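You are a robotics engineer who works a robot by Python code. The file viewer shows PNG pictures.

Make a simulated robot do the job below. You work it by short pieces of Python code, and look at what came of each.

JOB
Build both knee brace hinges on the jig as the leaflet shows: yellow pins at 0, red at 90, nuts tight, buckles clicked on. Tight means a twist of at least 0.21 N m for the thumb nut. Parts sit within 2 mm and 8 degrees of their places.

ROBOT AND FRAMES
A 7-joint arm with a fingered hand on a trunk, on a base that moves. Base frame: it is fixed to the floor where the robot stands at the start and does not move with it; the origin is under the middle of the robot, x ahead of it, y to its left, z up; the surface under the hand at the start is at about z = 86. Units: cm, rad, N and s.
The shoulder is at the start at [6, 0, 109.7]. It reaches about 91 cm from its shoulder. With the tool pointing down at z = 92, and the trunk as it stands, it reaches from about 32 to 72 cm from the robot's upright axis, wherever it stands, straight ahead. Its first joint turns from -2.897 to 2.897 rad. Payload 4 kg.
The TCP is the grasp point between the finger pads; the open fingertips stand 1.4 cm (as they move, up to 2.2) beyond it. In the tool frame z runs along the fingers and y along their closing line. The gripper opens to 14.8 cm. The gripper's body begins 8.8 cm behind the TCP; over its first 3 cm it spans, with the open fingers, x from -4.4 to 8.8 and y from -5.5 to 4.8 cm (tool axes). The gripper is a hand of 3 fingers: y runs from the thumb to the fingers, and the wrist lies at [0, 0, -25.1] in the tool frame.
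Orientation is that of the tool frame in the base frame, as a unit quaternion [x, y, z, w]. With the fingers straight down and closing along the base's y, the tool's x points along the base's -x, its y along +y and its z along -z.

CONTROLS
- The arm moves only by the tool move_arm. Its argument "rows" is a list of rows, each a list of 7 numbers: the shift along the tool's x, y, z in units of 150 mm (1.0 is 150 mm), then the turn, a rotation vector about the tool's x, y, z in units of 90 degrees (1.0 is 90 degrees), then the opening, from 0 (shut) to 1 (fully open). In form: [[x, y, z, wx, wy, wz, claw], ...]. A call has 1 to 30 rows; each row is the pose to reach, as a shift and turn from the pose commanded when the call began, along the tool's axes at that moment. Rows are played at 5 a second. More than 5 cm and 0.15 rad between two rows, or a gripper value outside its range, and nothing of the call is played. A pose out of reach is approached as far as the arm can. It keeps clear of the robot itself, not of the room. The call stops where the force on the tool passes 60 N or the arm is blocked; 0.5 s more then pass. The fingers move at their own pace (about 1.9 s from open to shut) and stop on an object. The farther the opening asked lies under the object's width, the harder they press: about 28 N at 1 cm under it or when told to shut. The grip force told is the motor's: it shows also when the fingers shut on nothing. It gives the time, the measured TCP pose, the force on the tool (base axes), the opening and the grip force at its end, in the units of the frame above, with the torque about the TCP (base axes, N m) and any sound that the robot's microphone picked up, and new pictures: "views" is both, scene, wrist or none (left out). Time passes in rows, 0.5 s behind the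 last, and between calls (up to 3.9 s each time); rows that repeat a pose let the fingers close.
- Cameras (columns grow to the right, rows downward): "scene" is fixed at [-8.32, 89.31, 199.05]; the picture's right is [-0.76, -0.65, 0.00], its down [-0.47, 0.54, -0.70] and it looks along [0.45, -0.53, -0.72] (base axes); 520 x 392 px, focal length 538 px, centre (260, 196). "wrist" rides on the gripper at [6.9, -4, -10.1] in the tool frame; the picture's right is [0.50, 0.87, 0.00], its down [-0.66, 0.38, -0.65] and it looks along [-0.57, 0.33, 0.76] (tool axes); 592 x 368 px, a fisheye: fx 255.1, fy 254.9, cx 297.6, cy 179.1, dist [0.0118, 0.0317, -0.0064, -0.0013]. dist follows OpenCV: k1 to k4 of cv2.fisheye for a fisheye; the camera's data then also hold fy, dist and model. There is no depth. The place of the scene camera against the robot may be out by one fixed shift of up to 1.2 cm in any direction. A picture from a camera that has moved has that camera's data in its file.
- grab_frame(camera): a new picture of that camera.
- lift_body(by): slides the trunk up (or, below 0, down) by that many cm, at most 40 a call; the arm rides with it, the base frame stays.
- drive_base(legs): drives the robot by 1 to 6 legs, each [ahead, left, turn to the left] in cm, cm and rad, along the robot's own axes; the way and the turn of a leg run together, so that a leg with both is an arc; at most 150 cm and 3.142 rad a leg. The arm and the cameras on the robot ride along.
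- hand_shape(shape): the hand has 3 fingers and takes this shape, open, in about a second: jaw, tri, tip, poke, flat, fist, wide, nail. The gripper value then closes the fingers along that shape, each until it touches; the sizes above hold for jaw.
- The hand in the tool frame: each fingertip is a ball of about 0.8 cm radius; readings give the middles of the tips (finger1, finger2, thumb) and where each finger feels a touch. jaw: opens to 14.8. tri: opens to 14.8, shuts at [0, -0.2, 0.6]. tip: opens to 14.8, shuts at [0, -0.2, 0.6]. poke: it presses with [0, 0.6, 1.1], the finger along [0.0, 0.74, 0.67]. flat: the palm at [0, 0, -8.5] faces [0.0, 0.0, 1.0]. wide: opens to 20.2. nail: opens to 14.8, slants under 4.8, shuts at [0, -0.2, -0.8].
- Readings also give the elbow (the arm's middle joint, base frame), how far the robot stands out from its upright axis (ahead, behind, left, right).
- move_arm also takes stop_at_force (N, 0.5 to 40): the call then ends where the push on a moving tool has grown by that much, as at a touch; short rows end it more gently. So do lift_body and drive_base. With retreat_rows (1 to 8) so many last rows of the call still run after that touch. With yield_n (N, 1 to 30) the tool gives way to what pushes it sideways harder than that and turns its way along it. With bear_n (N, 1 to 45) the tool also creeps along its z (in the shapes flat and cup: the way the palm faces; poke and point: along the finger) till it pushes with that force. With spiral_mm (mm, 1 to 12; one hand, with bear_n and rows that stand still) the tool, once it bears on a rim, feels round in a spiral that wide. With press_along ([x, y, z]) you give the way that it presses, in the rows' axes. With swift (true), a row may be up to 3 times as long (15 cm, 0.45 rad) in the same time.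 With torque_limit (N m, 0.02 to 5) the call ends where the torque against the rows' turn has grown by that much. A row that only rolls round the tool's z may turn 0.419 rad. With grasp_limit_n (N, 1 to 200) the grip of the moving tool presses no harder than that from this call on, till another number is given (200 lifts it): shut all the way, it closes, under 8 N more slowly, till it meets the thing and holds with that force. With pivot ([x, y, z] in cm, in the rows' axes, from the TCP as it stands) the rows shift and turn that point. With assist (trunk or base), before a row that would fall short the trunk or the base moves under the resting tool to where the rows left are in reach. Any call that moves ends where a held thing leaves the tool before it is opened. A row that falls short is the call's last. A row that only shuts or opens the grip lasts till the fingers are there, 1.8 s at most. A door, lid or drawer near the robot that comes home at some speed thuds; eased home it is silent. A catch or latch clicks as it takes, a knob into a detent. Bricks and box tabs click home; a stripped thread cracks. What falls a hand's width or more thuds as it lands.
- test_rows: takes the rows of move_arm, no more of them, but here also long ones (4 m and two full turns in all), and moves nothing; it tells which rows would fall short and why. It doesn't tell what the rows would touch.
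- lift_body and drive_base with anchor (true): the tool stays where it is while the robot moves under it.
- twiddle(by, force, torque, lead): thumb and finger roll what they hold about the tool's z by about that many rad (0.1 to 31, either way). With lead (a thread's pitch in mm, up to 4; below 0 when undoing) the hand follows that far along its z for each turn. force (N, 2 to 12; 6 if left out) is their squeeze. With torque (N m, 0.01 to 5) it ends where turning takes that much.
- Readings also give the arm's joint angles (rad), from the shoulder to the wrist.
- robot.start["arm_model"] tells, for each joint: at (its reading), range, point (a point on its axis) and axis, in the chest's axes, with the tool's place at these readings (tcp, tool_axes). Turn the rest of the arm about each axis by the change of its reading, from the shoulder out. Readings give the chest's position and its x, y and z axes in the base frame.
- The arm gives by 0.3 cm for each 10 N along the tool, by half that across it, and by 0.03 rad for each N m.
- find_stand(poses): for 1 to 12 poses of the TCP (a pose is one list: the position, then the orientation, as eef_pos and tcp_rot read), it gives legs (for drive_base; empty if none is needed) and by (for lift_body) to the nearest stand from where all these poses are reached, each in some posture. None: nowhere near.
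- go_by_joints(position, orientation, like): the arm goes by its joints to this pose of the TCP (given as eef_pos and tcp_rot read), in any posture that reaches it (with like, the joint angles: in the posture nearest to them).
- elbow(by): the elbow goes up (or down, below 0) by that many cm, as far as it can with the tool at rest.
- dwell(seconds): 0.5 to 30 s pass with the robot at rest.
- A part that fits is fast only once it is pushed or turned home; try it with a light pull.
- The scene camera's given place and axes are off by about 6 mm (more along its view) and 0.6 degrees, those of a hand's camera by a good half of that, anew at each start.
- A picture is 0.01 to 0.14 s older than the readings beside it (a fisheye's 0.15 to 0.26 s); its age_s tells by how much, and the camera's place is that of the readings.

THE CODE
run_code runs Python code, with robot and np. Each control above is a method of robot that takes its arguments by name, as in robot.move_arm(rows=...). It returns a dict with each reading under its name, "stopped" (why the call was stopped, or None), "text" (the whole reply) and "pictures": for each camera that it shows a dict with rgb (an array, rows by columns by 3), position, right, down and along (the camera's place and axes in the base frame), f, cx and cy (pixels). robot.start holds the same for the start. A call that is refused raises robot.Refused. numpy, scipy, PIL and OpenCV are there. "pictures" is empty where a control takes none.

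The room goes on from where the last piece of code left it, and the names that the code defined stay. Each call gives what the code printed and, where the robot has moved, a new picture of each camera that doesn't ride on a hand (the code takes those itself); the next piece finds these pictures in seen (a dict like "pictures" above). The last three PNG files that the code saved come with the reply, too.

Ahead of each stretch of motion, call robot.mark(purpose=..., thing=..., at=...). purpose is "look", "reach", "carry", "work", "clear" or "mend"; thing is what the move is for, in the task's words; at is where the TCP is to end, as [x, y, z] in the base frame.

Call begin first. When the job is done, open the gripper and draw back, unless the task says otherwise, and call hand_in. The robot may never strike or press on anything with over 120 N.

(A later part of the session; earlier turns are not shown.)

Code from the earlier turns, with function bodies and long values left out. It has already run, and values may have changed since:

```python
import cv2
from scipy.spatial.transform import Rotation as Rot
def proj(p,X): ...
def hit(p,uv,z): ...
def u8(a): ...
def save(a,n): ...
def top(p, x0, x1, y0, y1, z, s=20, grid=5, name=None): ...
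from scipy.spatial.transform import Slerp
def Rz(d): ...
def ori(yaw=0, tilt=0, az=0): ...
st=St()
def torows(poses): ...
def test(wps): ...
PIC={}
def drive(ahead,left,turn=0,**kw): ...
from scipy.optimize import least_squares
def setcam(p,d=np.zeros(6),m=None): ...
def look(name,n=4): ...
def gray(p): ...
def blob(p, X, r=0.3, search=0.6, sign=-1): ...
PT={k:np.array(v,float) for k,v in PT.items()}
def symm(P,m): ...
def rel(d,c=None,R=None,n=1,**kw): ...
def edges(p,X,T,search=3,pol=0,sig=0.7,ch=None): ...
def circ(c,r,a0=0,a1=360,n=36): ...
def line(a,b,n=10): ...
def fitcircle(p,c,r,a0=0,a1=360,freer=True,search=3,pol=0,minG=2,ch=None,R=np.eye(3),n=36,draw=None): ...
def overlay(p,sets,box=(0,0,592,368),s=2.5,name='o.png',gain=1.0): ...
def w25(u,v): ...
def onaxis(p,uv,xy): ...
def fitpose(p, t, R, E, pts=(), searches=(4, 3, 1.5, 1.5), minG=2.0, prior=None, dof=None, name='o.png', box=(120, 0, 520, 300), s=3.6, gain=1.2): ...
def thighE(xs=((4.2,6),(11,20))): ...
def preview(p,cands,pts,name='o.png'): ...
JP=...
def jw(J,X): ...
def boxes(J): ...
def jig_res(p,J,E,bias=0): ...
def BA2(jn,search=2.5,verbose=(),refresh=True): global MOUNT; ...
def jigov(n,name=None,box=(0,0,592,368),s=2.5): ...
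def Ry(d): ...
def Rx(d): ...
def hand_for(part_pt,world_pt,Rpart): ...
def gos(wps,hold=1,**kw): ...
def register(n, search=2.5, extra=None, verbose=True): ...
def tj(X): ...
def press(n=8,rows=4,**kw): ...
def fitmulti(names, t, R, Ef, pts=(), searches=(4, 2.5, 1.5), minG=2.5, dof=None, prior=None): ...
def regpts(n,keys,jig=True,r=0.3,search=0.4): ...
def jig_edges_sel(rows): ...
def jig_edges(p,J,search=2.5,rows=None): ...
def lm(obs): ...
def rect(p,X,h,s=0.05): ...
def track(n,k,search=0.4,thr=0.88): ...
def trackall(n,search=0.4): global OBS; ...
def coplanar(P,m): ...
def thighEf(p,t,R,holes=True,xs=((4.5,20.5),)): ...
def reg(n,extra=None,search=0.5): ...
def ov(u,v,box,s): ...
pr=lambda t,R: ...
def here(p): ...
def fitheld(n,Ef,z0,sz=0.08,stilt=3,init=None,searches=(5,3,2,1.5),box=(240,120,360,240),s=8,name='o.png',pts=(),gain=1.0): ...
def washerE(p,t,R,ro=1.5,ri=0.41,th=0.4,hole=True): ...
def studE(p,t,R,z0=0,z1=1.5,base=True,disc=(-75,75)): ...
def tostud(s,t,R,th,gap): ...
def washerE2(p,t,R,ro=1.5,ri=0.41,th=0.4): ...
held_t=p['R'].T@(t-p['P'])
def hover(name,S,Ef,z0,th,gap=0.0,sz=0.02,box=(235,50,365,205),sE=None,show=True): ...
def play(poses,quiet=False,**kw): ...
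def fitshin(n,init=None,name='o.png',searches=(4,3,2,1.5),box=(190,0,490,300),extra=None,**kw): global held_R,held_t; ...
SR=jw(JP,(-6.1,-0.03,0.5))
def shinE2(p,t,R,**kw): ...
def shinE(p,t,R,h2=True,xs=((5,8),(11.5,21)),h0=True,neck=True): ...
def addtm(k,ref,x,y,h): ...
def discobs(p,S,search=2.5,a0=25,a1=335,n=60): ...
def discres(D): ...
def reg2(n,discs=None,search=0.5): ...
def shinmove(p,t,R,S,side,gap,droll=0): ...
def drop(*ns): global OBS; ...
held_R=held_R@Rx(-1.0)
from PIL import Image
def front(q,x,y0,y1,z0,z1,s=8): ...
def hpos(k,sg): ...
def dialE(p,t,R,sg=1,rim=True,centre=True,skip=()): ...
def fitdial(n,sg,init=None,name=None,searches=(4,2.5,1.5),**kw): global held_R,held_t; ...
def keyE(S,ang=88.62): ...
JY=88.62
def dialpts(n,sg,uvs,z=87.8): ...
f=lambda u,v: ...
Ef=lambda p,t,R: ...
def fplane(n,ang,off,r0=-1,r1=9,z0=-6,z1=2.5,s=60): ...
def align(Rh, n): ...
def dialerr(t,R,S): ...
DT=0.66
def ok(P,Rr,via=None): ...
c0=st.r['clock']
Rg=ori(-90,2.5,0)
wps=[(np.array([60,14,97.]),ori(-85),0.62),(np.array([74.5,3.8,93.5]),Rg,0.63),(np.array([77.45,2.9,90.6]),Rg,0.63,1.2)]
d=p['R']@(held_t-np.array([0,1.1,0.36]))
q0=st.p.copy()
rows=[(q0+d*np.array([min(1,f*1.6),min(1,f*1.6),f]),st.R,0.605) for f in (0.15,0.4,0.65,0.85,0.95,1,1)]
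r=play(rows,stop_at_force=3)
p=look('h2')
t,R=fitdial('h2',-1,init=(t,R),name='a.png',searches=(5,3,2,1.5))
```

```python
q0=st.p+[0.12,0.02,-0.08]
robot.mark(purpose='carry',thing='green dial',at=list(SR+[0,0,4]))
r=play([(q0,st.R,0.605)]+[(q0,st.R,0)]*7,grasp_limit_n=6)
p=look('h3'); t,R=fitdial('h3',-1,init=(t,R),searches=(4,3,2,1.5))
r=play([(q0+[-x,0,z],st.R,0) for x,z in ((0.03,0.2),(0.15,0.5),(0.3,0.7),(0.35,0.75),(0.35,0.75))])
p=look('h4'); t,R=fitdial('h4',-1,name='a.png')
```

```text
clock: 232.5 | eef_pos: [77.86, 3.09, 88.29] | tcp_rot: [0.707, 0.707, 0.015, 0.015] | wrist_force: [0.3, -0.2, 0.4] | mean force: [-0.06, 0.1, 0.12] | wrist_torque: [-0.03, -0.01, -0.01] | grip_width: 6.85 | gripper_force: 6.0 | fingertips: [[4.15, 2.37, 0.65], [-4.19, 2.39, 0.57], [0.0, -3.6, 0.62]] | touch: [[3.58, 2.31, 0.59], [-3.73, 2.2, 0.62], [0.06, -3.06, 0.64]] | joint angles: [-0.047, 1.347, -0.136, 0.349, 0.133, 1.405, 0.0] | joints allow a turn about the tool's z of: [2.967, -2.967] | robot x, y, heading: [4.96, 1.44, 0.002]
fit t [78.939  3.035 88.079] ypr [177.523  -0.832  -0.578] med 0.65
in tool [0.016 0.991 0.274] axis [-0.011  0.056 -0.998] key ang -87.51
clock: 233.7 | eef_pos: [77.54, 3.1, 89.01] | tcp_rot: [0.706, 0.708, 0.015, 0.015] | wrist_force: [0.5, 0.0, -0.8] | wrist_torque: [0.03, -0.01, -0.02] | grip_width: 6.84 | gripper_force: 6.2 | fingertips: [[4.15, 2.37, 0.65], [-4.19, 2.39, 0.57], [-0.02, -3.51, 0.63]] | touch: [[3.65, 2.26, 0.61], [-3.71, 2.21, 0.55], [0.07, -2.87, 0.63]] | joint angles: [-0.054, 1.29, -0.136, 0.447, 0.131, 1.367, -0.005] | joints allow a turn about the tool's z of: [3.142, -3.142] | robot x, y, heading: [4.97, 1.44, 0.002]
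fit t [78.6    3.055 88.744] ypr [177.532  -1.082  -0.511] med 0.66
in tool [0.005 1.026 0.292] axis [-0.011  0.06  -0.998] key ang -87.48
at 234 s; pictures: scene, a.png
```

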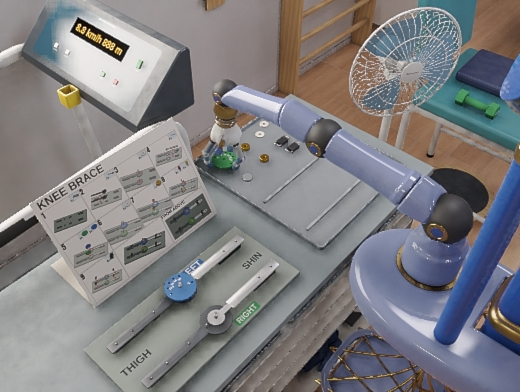

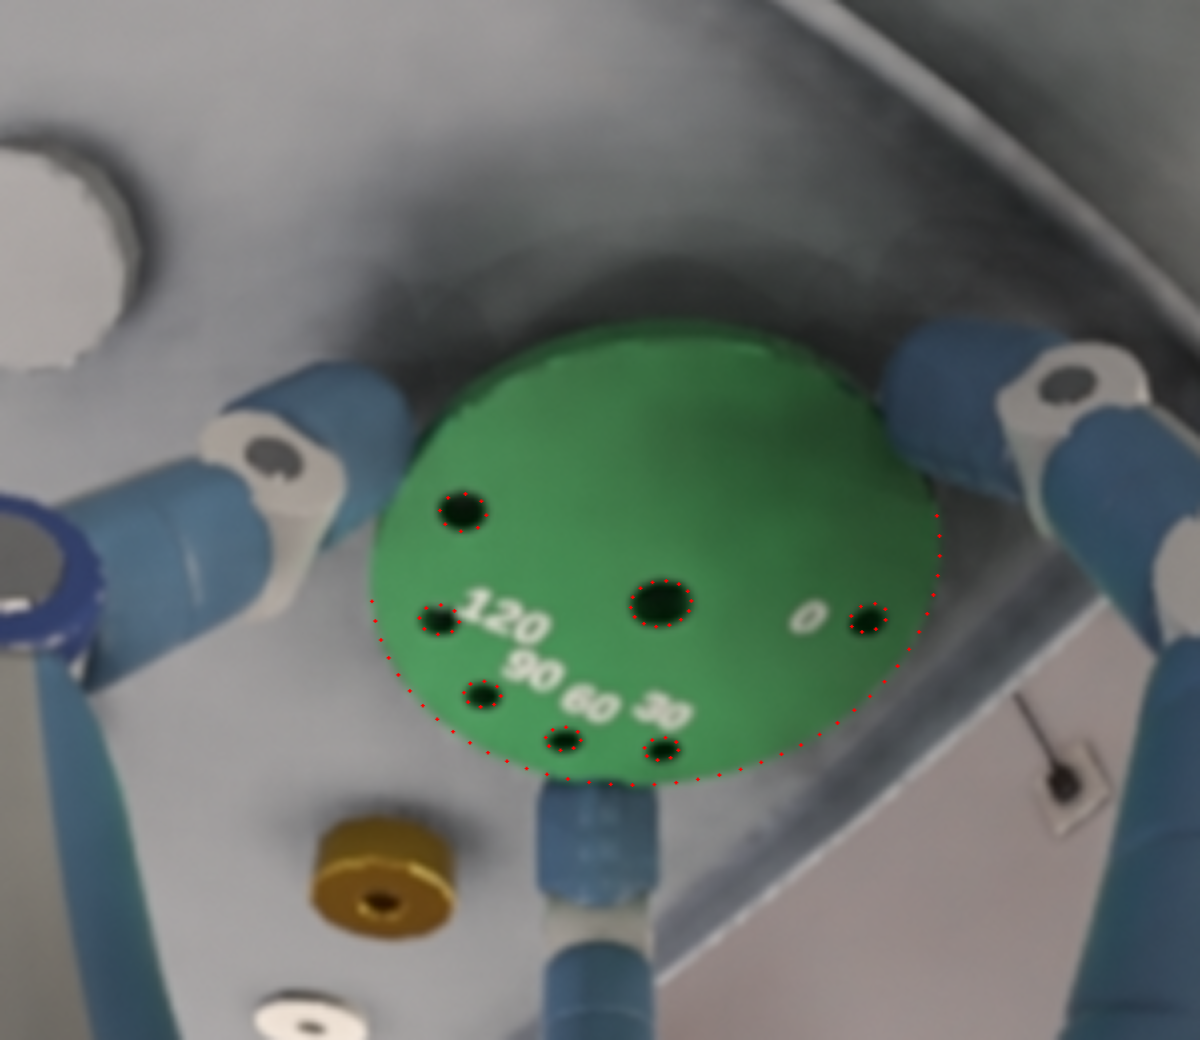

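```python
Pn,Rn=hand_for(np.array([0,0,-DT]),SR+[0,0,2.8+0.5],Rz(JY))
P1,_=hand_for(np.array([0,0,-DT]),np.array([68.9,3.2,88.9]),Rz(JY)); print(Pn,P1)
Rm=Slerp([0,1],Rot.from_matrix([st.R,Rn]))(0.2).as_matrix()
wps=[(st.p+[-1.6,0,0.6],Rm,0),(P1,Rn,0)]; test(wps)
r=gos(wps,hold=1,smooth=0.8,w=0.13)
if not r['stopped']:
    p=look('h5'); t,R=fitdial('h5',-1,name='a.png')
```

```text
[41.369 46.494 93.611] [68.877  4.242 89.791]
13 every row is in reach
fingertips at the last pose, as now bent (base frame): [[73.1, 1.9, 89.3], [64.7, 1.8, 89.4], [68.7, 7.7, 89.0]]
clock: 236.9 | eef_pos: [68.86, 4.3, 89.64] | tcp_rot: [0.999, 0.011, -0.006, 0.032] | wrist_force: [0.4, 0.0, -0.4] | wrist_torque: [0.01, 0.01, -0.01] | grip_width: 6.85 | gripper_force: 6.6 | fingertips: [[4.15, 2.37, 0.65], [-4.21, 2.57, 0.62], [-0.02, -3.51, 0.63]] | touch: [[3.52, 2.34, 0.56], [-3.73, 2.18, 0.59], [0.06, -2.88, 0.54]] | joint angles: [-0.33, 0.953, -0.471, 1.192, 0.356, 1.094, 1.417] | joints allow a turn about the tool's z of: [1.92, -5.061] | robot x, y, heading: [4.97, 1.44, 0.002]
fit t [68.826  3.303 89.456] ypr [88.954  0.226  0.122] med 0.62
in tool [0.022 1.032 0.281] axis [-0.011  0.06  -0.998] key ang -87.68
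at 237 s; pictures: scene, a.png
```

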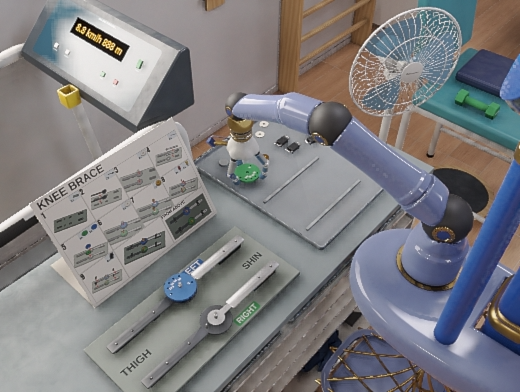

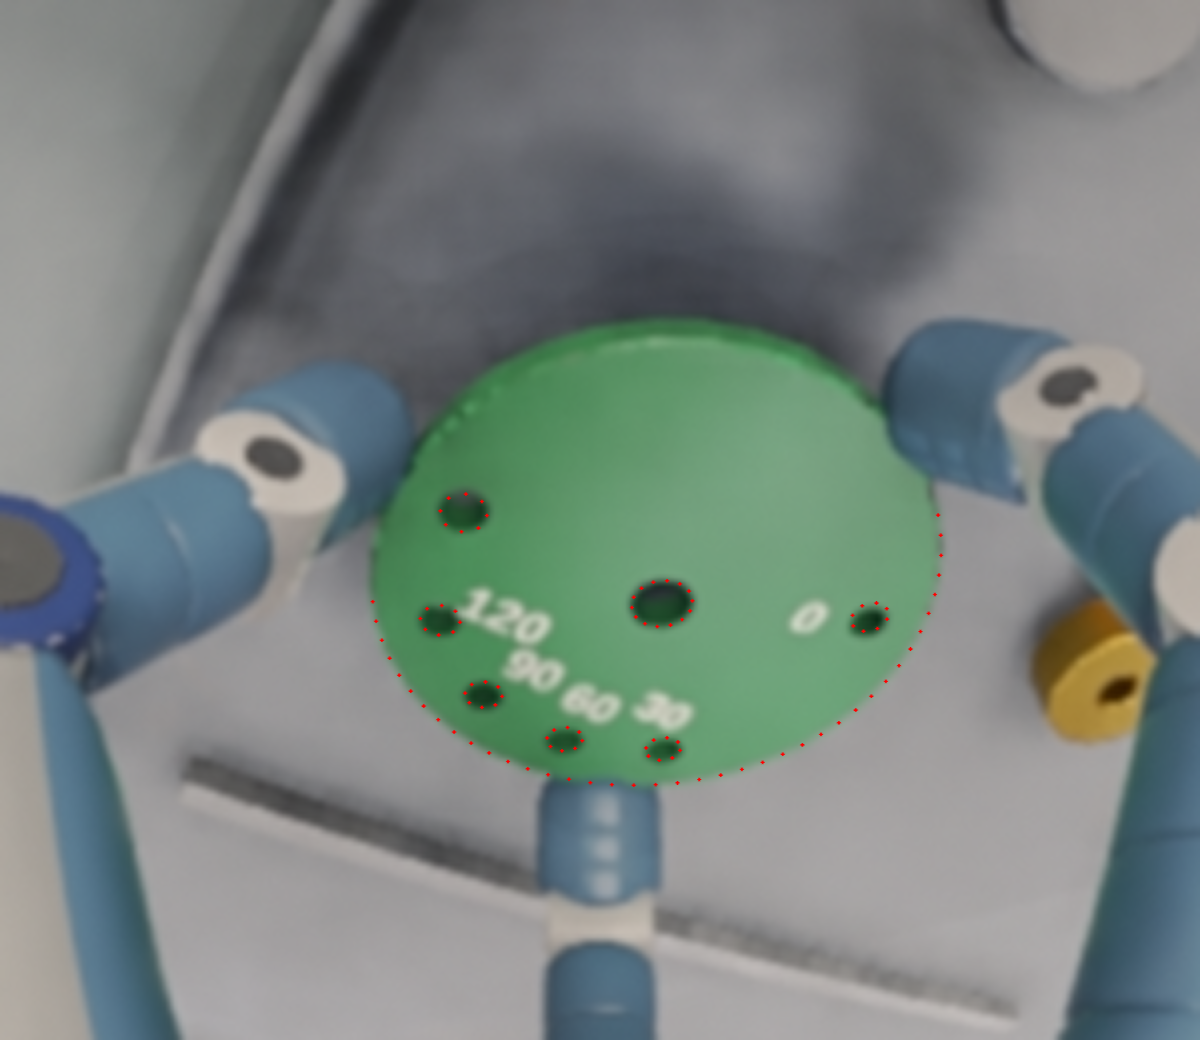

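```python
def debias():
    global held_R
    held_R=Rot.from_rotvec([-0.005,-0.007,0]).as_matrix()@held_R
debias(); print(held_R[:,2])
Pn,Rn=hand_for(np.array([0,0,-DT]),SR+[0,0,2.8+0.4],Rz(JY))
wps=[(np.array([58,13,92.8]),Rn,0,2.3),(Pn+[2,-4,0.9],Rn,0,2.7),(Pn,Rn,0,1.0)]; test(wps)
r=gos(wps,hold=2,smooth=0.9)
def dialerr(t,R,S):
    e=S-(t+R@[0,0,-DT]); a=JY-np.degrees(np.arctan2(R[1,0],R[0,0])); print('err',e,'yaw',round(a,2),'gap over stud top',round(-e[2]-2.8,2)); return e,a
if not r['stopped']:
    p=look('h6'); D=reg2('h6',discs=(SR,)); t,R=fitdial('h6',-1); e,a=dialerr(t,R,SR)
    overlay(p,[np.vstack([e_[0]@R.T+t for e_ in dialE(p,t,R,-1)]),np.vstack([circ(SR,3.9)[0],circ(jw(JP,(6.08,0.04,2.03)),3.875)[0]])],(0,0,592,368),2.3,'a.png')
```

```text
[-0.004  0.055 -0.999]
25 every row is in reach
fingertips at the last pose, as now bent (base frame): [[45.5, 44.2, 93.0], [37.1, 43.9, 93.0], [41.2, 50.0, 92.7]]
clock: 242.6 | eef_pos: [41.26, 46.54, 93.57] | tcp_rot: [1.0, 0.008, -0.001, 0.027] | wrist_force: [-1.0, -0.4, -0.6] | mean force: [-0.18, 0.04, -0.34] | wrist_torque: [0.03, 0.01, 0.02] | grip_width: 6.89 | gripper_force: 6.1 | fingertips: [[4.15, 2.37, 0.65], [-4.21, 2.57, 0.62], [-0.02, -3.64, 0.63]] | touch: [[3.59, 2.26, 0.57], [-3.73, 2.28, 0.46], [0.09, -2.92, 0.56]] | joint angles: [-1.244, 0.799, -0.428, 1.339, 0.305, 1.115, 2.342] | joints allow a turn about the tool's z of: [1.047, -6.109] | robot x, y, heading: [4.97, 1.44, 0.002]
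reg h6 0 [-0.033 -0.028 -0.268] [0.239 0.389 0.336] sd [0.025 0.042 0.049] med 0.87 cmd-act [0.114 0.035 0.198]
{'jm3': 0.36, 'jl4': 0.44, 'jm4': 0.75}
disc pts [13] 1.0766077698002825
fit t [41.271 45.422 93.074] ypr [88.644  0.074  0.254] med 0.66
in tool [0.015 1.028 0.286] axis [ 0.001  0.051 -0.999] key ang -87.73
err [ 0.124  0.032 -2.994] yaw -0.02 gap over stud top 0.19
at 243 s; pictures: scene, a.png
```

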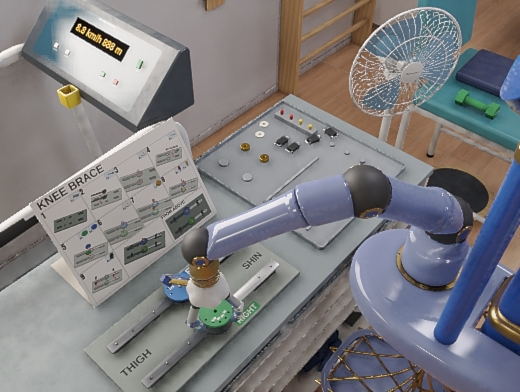

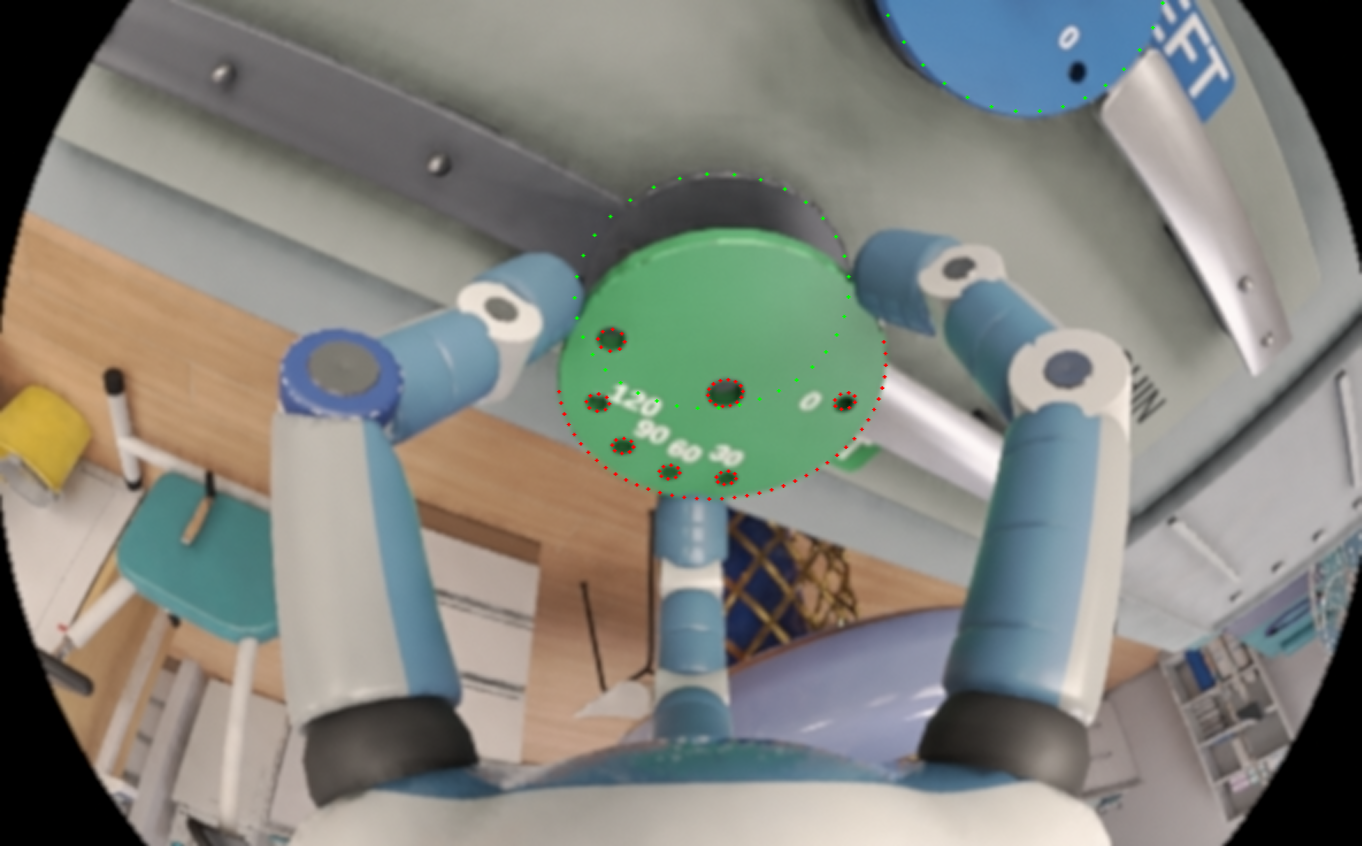

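```python
overlay(p,[circ(SR,3.9)[0],circ(SR-[0,0,0.5],3.9)[0]],(230,60,400,140),7,'a.png')
overlay(p,[circ(jw(JP,(6.08,0.04,2.03)),3.875,n=72)[0],np.array([jw(JP,(6.08,0.04,2.03))+Rz(JY)@hpos('0',1)])],(370,0,540,80),7,'b.png')
for uv in [(440,165),(225,72),(1247,284),(1268,341)]: print(tj(hit(p,np.array(uv)/2.3,jw(JP,(0,0,0.6 if uv[0]<600 else 1.55))[2])))
```

```text
[-5.905  8.206  0.6  ]
[-5.873 14.695  0.6  ]
[  6.149 -15.126   1.55 ]
[  6.058 -19.551   1.55 ]
at 243 s; pictures: a.png, b.png
```

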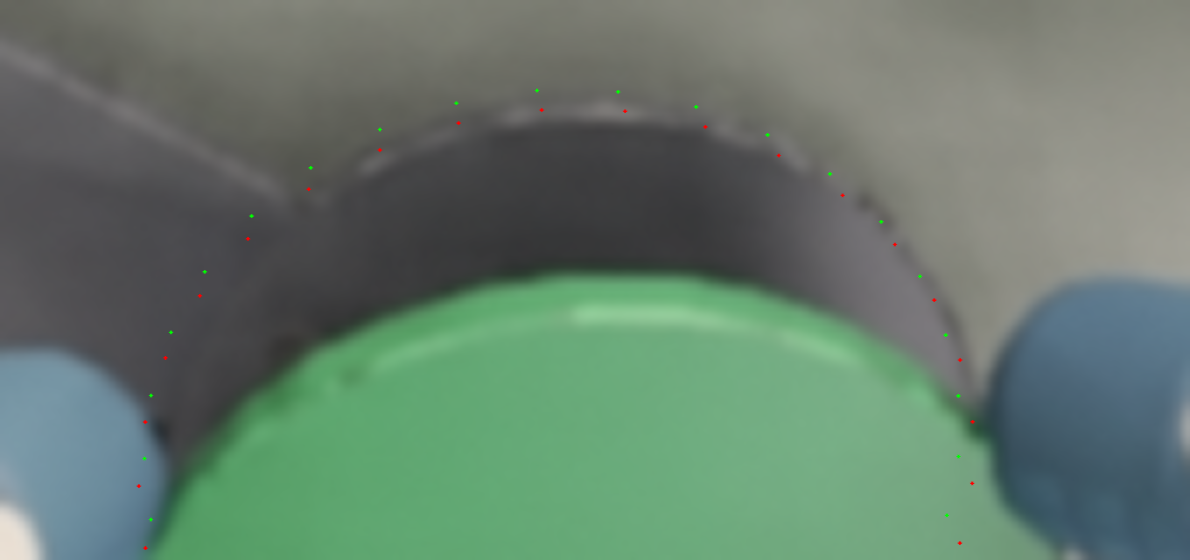

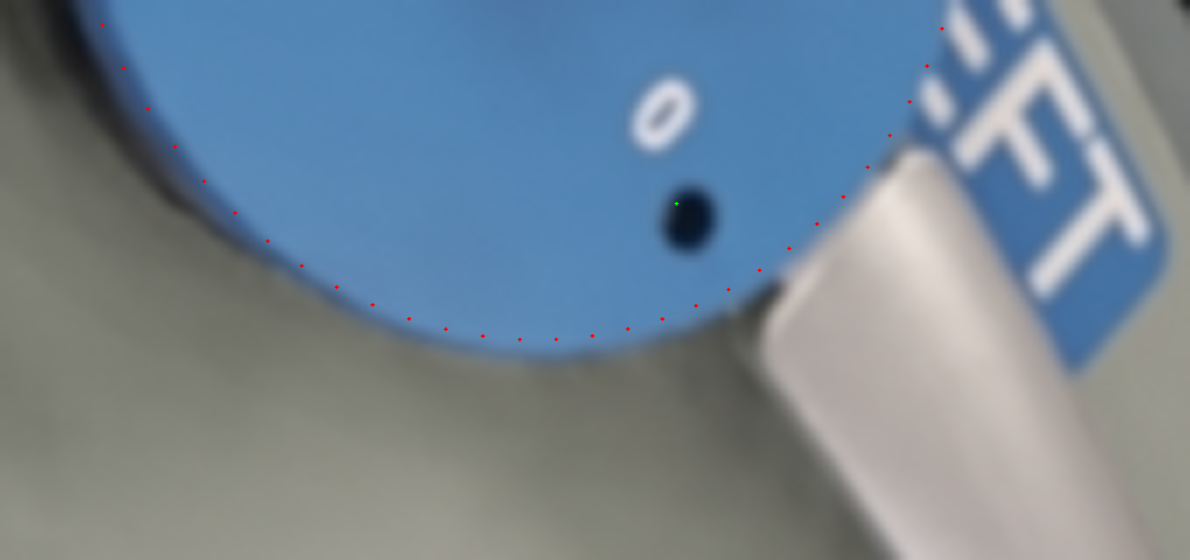

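```python
DZ=2.03
BL=jw(JP,(6.08,0.04,DZ)); GR=jw(JP,(-6.1,-0.03,DZ))
def regE(n,E,pts=(),searches=(4,2,1.5),minG=2.5,sp=0.07,sr=0.0012):
    p=PIC[n]; x=np.zeros(6); setcam(p,x)
    for se in searches:
        D=[]
        for e in E:
            X,T,pol,sg=e[:4]; uv,nn,w=edges(p,X,T,se,pol,ch=e[4] if len(e)>4 else None); ok=w>minG; D.append((X[ok],uv[ok],nn[ok],sg))
        def f(x):
            setcam(p,x); o=[x/([sp]*3+[sr]*3)]+[((proj(p,X)-uv)*nn).sum(1)/sg for X,uv,nn,sg in D if len(X)]+[(proj(p,np.array(X))-uv)/sg for X,uv,sg in pts]
            return np.concatenate(o)
        s=least_squares(f,x,loss='cauchy',f_scale=2,x_scale='jac'); x=s.x; setcam(p,x)
    sd=np.sqrt(np.diag(np.linalg.inv(s.jac.T@s.jac)))
    print('regE',n,x[:3],x[3:]*1000,'sd',sd[:3],'cmd-act',p['cp']-p['P'],[(len(X),round(float(np.median(((proj(p,X)-uv)*nn).sum(1))),2)) for X,uv,nn,sg in D if len(X)],[np.round(proj(p,np.array(X))-uv,2) for X,uv,sg in pts])
def regG(n):
    p=PIC[n]; setcam(p,np.zeros(6))
    H=BL+Rz(JY)@hpos('0',1); uv,w=blob(p,H,0.25,0.5)
    c=p['position']-SR; a=np.degrees(np.arctan2(c[1],c[0]))
    E=[circ(BL,3.875,190,255,16)+(0,0.4,(-1,0,1)),circ(BL,3.875,120,190,14)+(0,0.8),circ(SR,3.78,a-75,a+25,20)+(-1,0.6)]
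    regE(n,E,[(H,uv,0.25)]); return E
E=regG('h6'); t,R=fitdial('h6',-1); e,a=dialerr(t,R,SR)
overlay(p,[np.vstack([e_[0] for e_ in E])],(230,0,540,140),4,'a.png')
```

```text
regE h6 [-0.059  0.162  0.033] [ 0.094  0.355 14.837] sd [0.012 0.036 0.049] cmd-act [ 0.141 -0.155 -0.103] [(16, 0.1), (8, -0.02), (14, 0.13)] [array([-1.88,  0.99])]
fit t [41.26  45.613 93.375] ypr [89.475  0.082  0.251] med 0.66
in tool [0.015 1.028 0.286] axis [ 0.001  0.051 -0.999] key ang -87.73
err [ 0.136 -0.159 -3.295] yaw -0.86 gap over stud top 0.49
at 243 s; pictures: a.png
```

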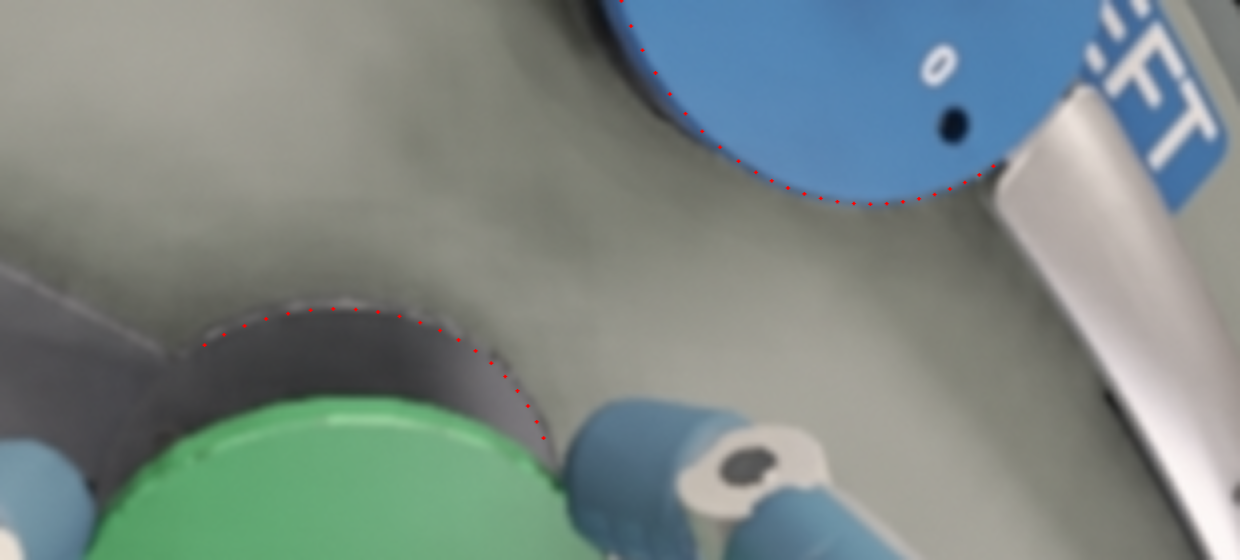

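```python
setcam(p,np.zeros(6))
J=lambda x,y,z:jw(JP,(x,y,z))
lines=np.vstack([np.array([J(-6.08+s*1.25,y,0.5) for y in np.arange(4,22,0.7) for s in(-1,1)]),np.array([J(6.06+s*1.25,y,1.42) for y in np.arange(-21,-4.6,0.7) for s in(-1,1)])])
let=np.array([PT[k] for k in PT if k[0]=='j'])
sets=[np.vstack([circ(BL,3.875,n=72)[0],[BL+Rz(JY)@hpos('0',1)],circ(SR,3.82,n=72)[0],lines]),np.vstack([let,[J(-6.08,15,0.6),J(-6.08,8.4,0.6),J(6.06,-15,1.55),J(6.05,-19.5,1.55)]])]
overlay(p,sets,(330,0,592,200),5,'a.png'); overlay(p,sets,(40,0,400,160),3.6,'b.png')
```

```text
at 243 s; pictures: a.png, b.png
```

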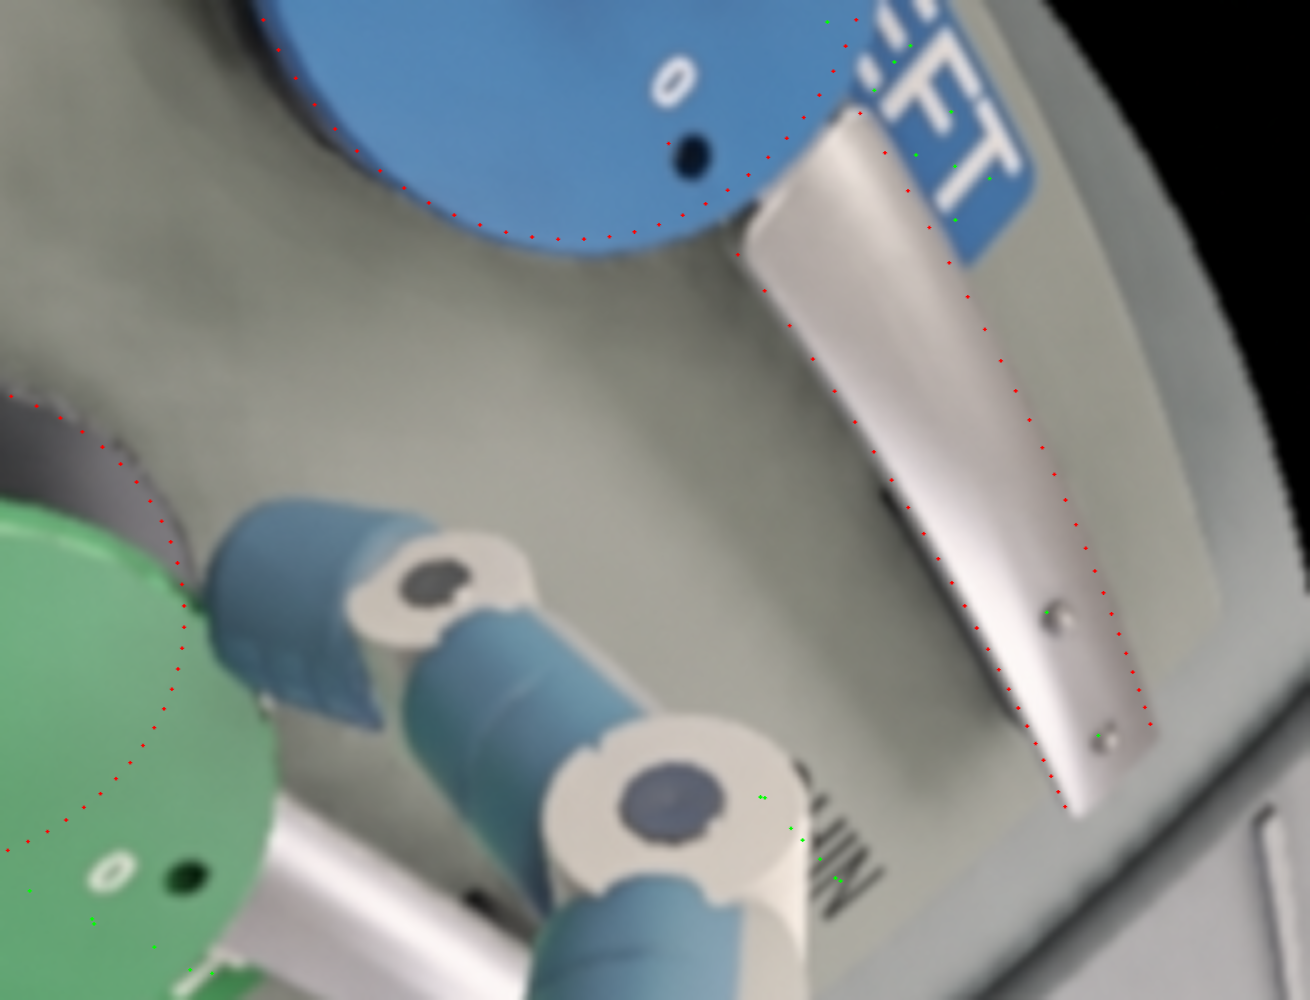

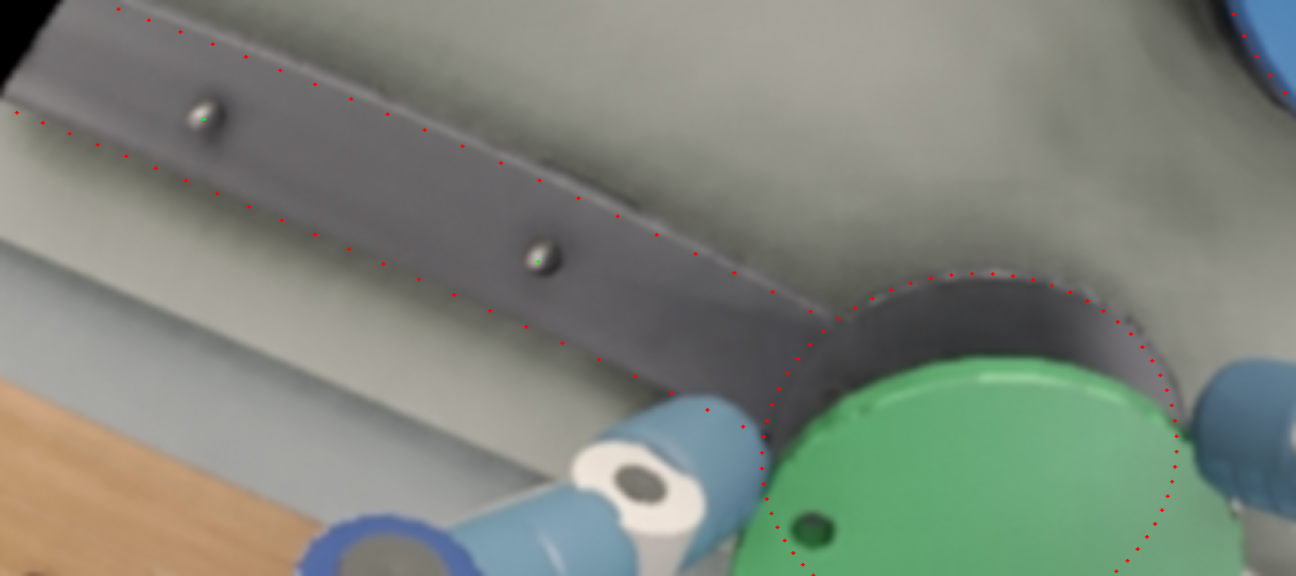

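```python
def regG(n):
    p=PIC[n]; setcam(p,np.zeros(6)); c=p['position']-SR; a=np.degrees(np.arctan2(c[1],c[0]))
    pts=[]
    for X in (J(-6.08,15,0.6),J(-6.08,8.4,0.6)):
        pass
    E=[circ(SR,3.78,a-75,a+25,20)+(-1,0.5),line(J(-6.08-1.22,8,0.48),J(-6.08-1.22,19,0.48),12)+(0,0.8),line(J(-6.08+1.2,5,0.48),J(-6.08+1.2,16,0.48),12)+(0,0.8)]
    regE(n,E,searches=(2.5,1.5),sr=0.0008); return E
q0=st.p+[0.11,-0.03,0]
r=play([(q0+[0,0,-z],st.R,0) for z in (0.15,0.28,0.28)],stop_at_force=2)
p=look('h7'); E=regG('h7'); t,R=fitdial('h7',-1); e,a=dialerr(t,R,SR)
overlay(p,[np.vstack([e_[0] for e_ in E]),circ(SR+[0,0,2.8],0.3,n=10)[0]],(220,60,420,230),6,'a.png')
```

```text
clock: 243.4 | eef_pos: [41.39, 46.47, 93.15] | tcp_rot: [1.0, 0.008, -0.001, 0.027] | wrist_force: [0.3, 0.5, -1.3] | wrist_torque: [0.02, -0.01, 0.0] | grip_width: 6.89 | gripper_force: 5.8 | fingertips: [[4.15, 2.37, 0.65], [-4.21, 2.57, 0.62], [-0.02, -3.64, 0.63]] | touch: [[3.57, 2.28, 0.58], [-3.79, 2.26, 0.55], [0.16, -2.91, 0.59]] | joint angles: [-1.243, 0.805, -0.426, 1.34, 0.305, 1.108, 2.34] | joints allow a turn about the tool's z of: [1.047, -6.109] | robot x, y, heading: [4.97, 1.44, 0.002]
regE h7 [-0.148  0.072  0.028] [0.19  0.07  0.411] sd [0.026 0.027 0.064] cmd-act [ 0.241 -0.11   0.015] [(11, -0.04), (4, 0.4), (11, 0.08)] []
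fit t [41.261 45.54  92.985] ypr [88.663 -0.002  0.178] med 0.68
in tool [0.021 1.025 0.278] axis [ 0.     0.052 -0.999] key ang -87.69
err [ 0.133 -0.087 -2.905] yaw -0.04 gap over stud top 0.1
at 243 s; pictures: scene, a.png
```

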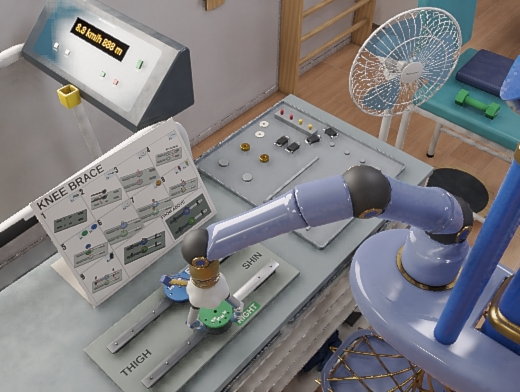

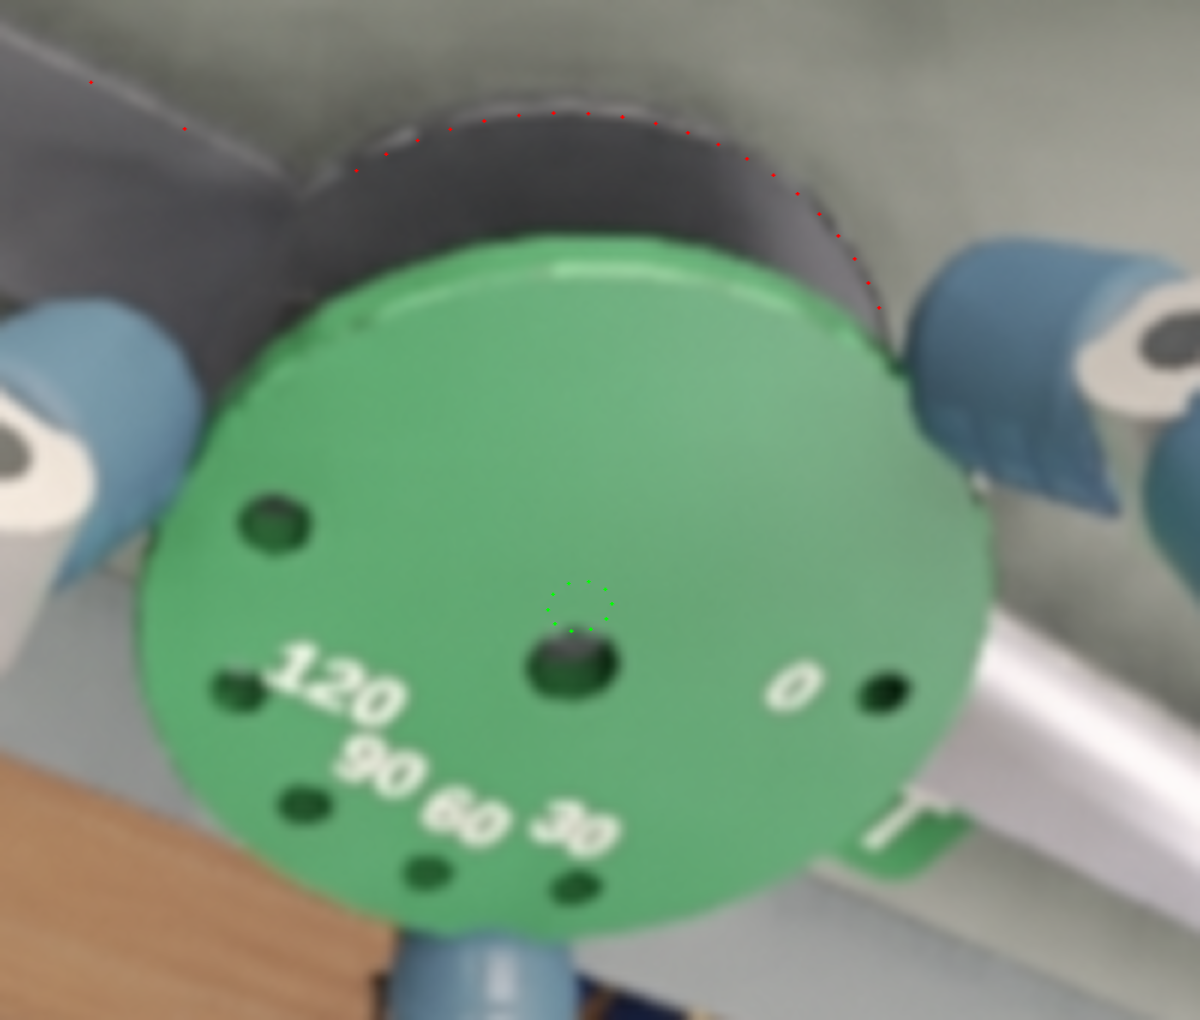

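```python
ht,hR=held_t.copy(),held_R.copy()
regG('h6'); t6,R6=fitdial('h6',-1); dialerr(t6,R6,SR)
held_t,held_R=ht,hR
ims=[]
for n in('h6','h7'):
    q=PIC[n]; a_=q['rgb'][156:186,301:331].astype(float); ims.append(cv2.resize(u8(np.clip(a_*1.6,0,255)),(450,450),interpolation=cv2.INTER_CUBIC))
save(np.hstack(ims),'a.png')
top(p,35,48,39,52,SR[2],s=80,grid=1,name='b.png')
im=np.array(Image.open('b.png'))[...,:3].copy(); cv2.circle(im,(int((52-SR[1])*80),int((48-SR[0])*80)),int(3.82*80),(255,255,0),1); save(im,'b.png')
```

```text
regE h6 [-0.077  0.175  0.011] [0.241 0.046 0.524] sd [0.023 0.023 0.057] cmd-act [ 0.158 -0.168 -0.081] [(14, -0.08), (7, -0.24), (12, -0.03)] []
fit t [41.228 45.626 93.353] ypr [88.655  0.073  0.234] med 0.66
in tool [0.015 1.028 0.286] axis [ 0.001  0.051 -0.999] key ang -87.73
err [ 0.168 -0.172 -3.273] yaw -0.04 gap over stud top 0.47
at 243 s; pictures: a.png, b.png
```

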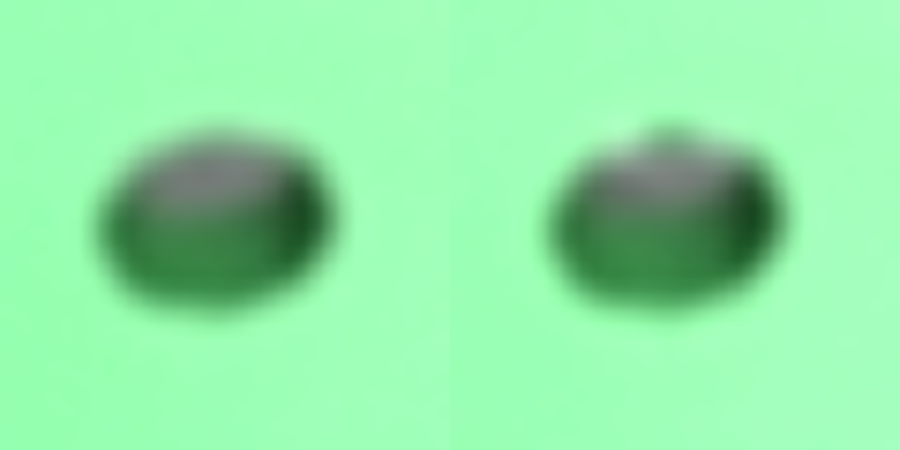

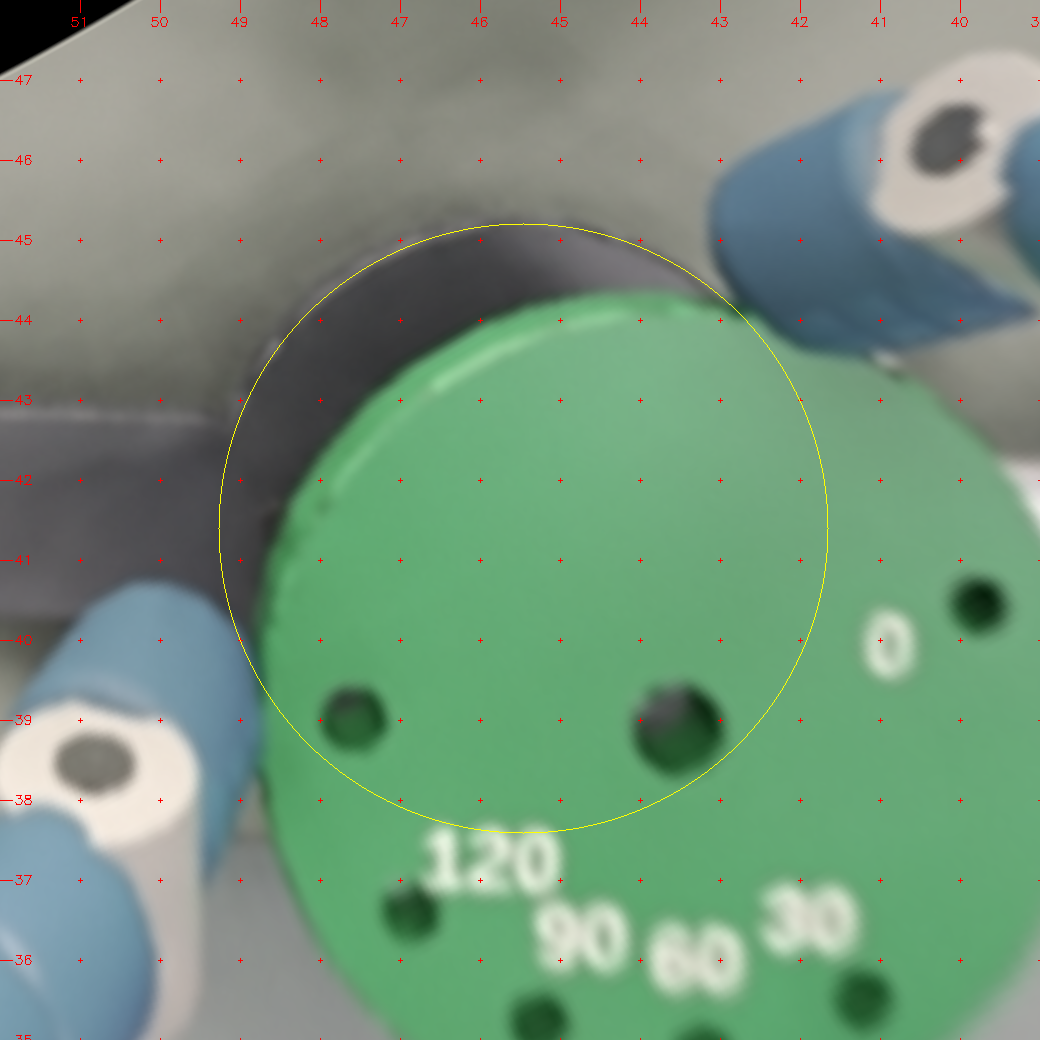

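```python
q0=st.p.copy()
r=play([(q0+np.array([x,y,z]),st.R,0) for x,y,z in [(0.05,-0.04,-0.03),(0.08,-0.06,-0.1),(0.09,-0.06,-0.2),(0.09,-0.06,-0.3),(0.09,-0.06,-0.4),(0.09,-0.06,-0.5),(0.09,-0.06,-0.5)]],stop_at_force=2)
p=look('h8'); E=regG('h8'); t,R=fitdial('h8',-1,centre=False); e,a=dialerr(t,R,SR)
overlay(p,[np.vstack([e_[0] for e_ in E]),circ(SR+[0,0,2.8],0.3,n=10)[0]],(220,60,420,230),6,'a.png')
```

```text
clock: 245.1 | eef_pos: [41.41, 46.58, 92.77] | tcp_rot: [1.0, 0.008, -0.001, 0.027] | wrist_force: [1.4, -0.4, -0.2] | wrist_torque: [-0.01, -0.02, 0.01] | grip_width: 6.89 | gripper_force: 5.9 | fingertips: [[4.15, 2.37, 0.65], [-4.21, 2.57, 0.62], [-0.02, -3.64, 0.63]] | touch: [[3.56, 2.31, 0.62], [-3.71, 2.27, 0.44], [0.1, -2.97, 0.66]] | joint angles: [-1.239, 0.81, -0.424, 1.347, 0.309, 1.096, 2.335] | joints allow a turn about the tool's z of: [1.047, -6.109] | robot x, y, heading: [4.97, 1.44, 0.002]
regE h8 [-0.08   0.083  0.004] [0.303 0.062 0.642] sd [0.022 0.023 0.057] cmd-act [ 0.207 -0.117 -0.003] [(16, -0.15), (5, -0.04), (12, 0.08)] []
fit t [41.385 45.497 92.494] ypr [88.606  0.056  0.294] med 0.91
in tool [0.021 1.015 0.286] axis [ 0.002  0.051 -0.999] key ang -87.65
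err [ 0.011 -0.044 -2.414] yaw 0.01 gap over stud top -0.39
at 245 s; pictures: scene, a.png
```

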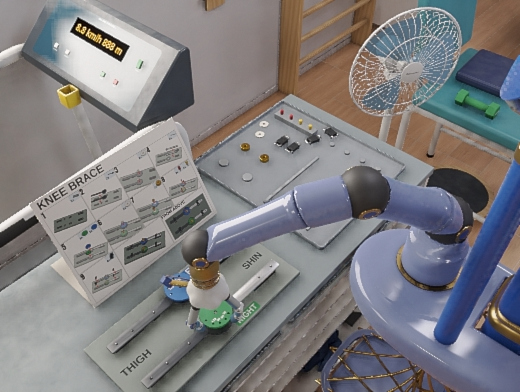

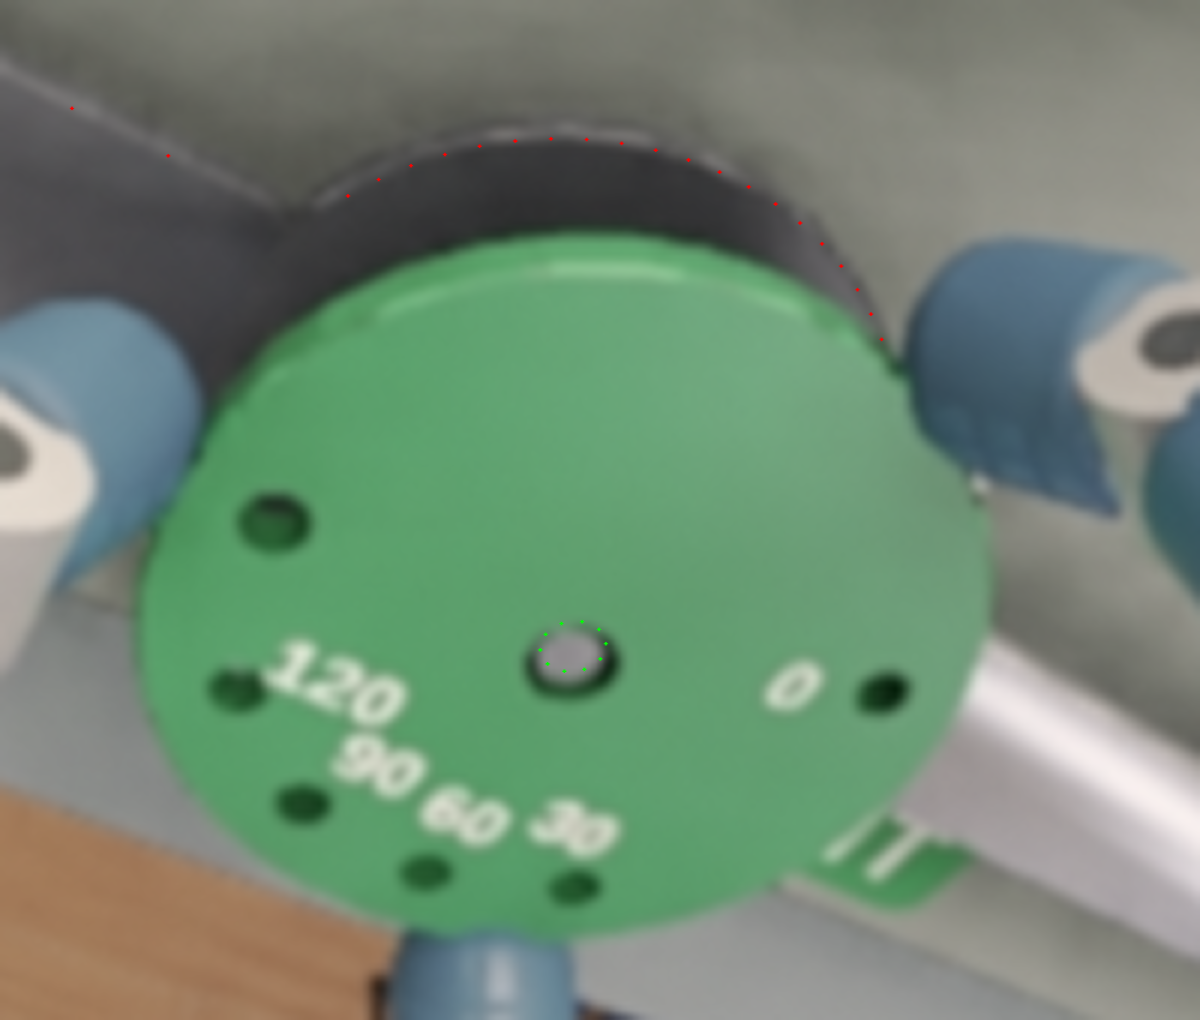

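```python
q0=st.p.copy()
r=play([(q0+[0,0,-z],st.R,0) for z in (0.15,0.35,0.55,0.75,0.95,1.1,1.25,1.4,1.52,1.62,1.62)],stop_at_force=3)
p=look('h9'); E=regG('h9'); t,R=fitdial('h9',-1,centre=False); e,a=dialerr(t,R,SR); print(tj(t))
overlay(p,[np.vstack([e_[0] for e_ in E]),circ(SR+[0,0,2.8],0.3,n=10)[0]],(220,60,420,230),6,'a.png')
```

```text
clock: 246.6 | eef_pos: [41.37, 46.46, 92.22] | tcp_rot: [1.0, 0.008, -0.001, 0.027] | wrist_force: [-0.4, 0.4, -0.7] | wrist_torque: [-0.04, 0.04, 0.03] | grip_width: 6.9 | gripper_force: 6.5 | fingertips: [[4.15, 2.37, 0.65], [-4.21, 2.57, 0.62], [0.05, -3.53, 0.57]] | touch: [[3.58, 2.23, 0.59], [-3.73, 2.26, 0.47], [0.11, -2.86, 0.67]] | joint angles: [-1.239, 0.819, -0.421, 1.346, 0.311, 1.087, 2.335] | joints allow a turn about the tool's z of: [1.047, -6.109] | robot x, y, heading: [4.97, 1.43, 0.002] | stopped in row 5: the force on the tool changed by as much as was asked; the commanded pose now lies on the row's line, as far along as the tool got
regE h9 [-0.066  0.126  0.004] [0.415 0.117 0.594] sd [0.02  0.024 0.052] cmd-act [ 0.21  -0.19  -0.001] [(18, -0.02), (7, 0.67), (12, -0.17)] []
fit t [41.362 45.556 92.017] ypr [88.264  0.14   0.067] med 0.76
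in tool [0.001 1.03  0.257] axis [-0.001  0.049 -0.999] key ang -87.3
err [ 0.031 -0.102 -1.937] yaw 0.36 gap over stud top -0.86
[-6.133  0.073  3.097]
at 247 s; pictures: scene, a.png
```

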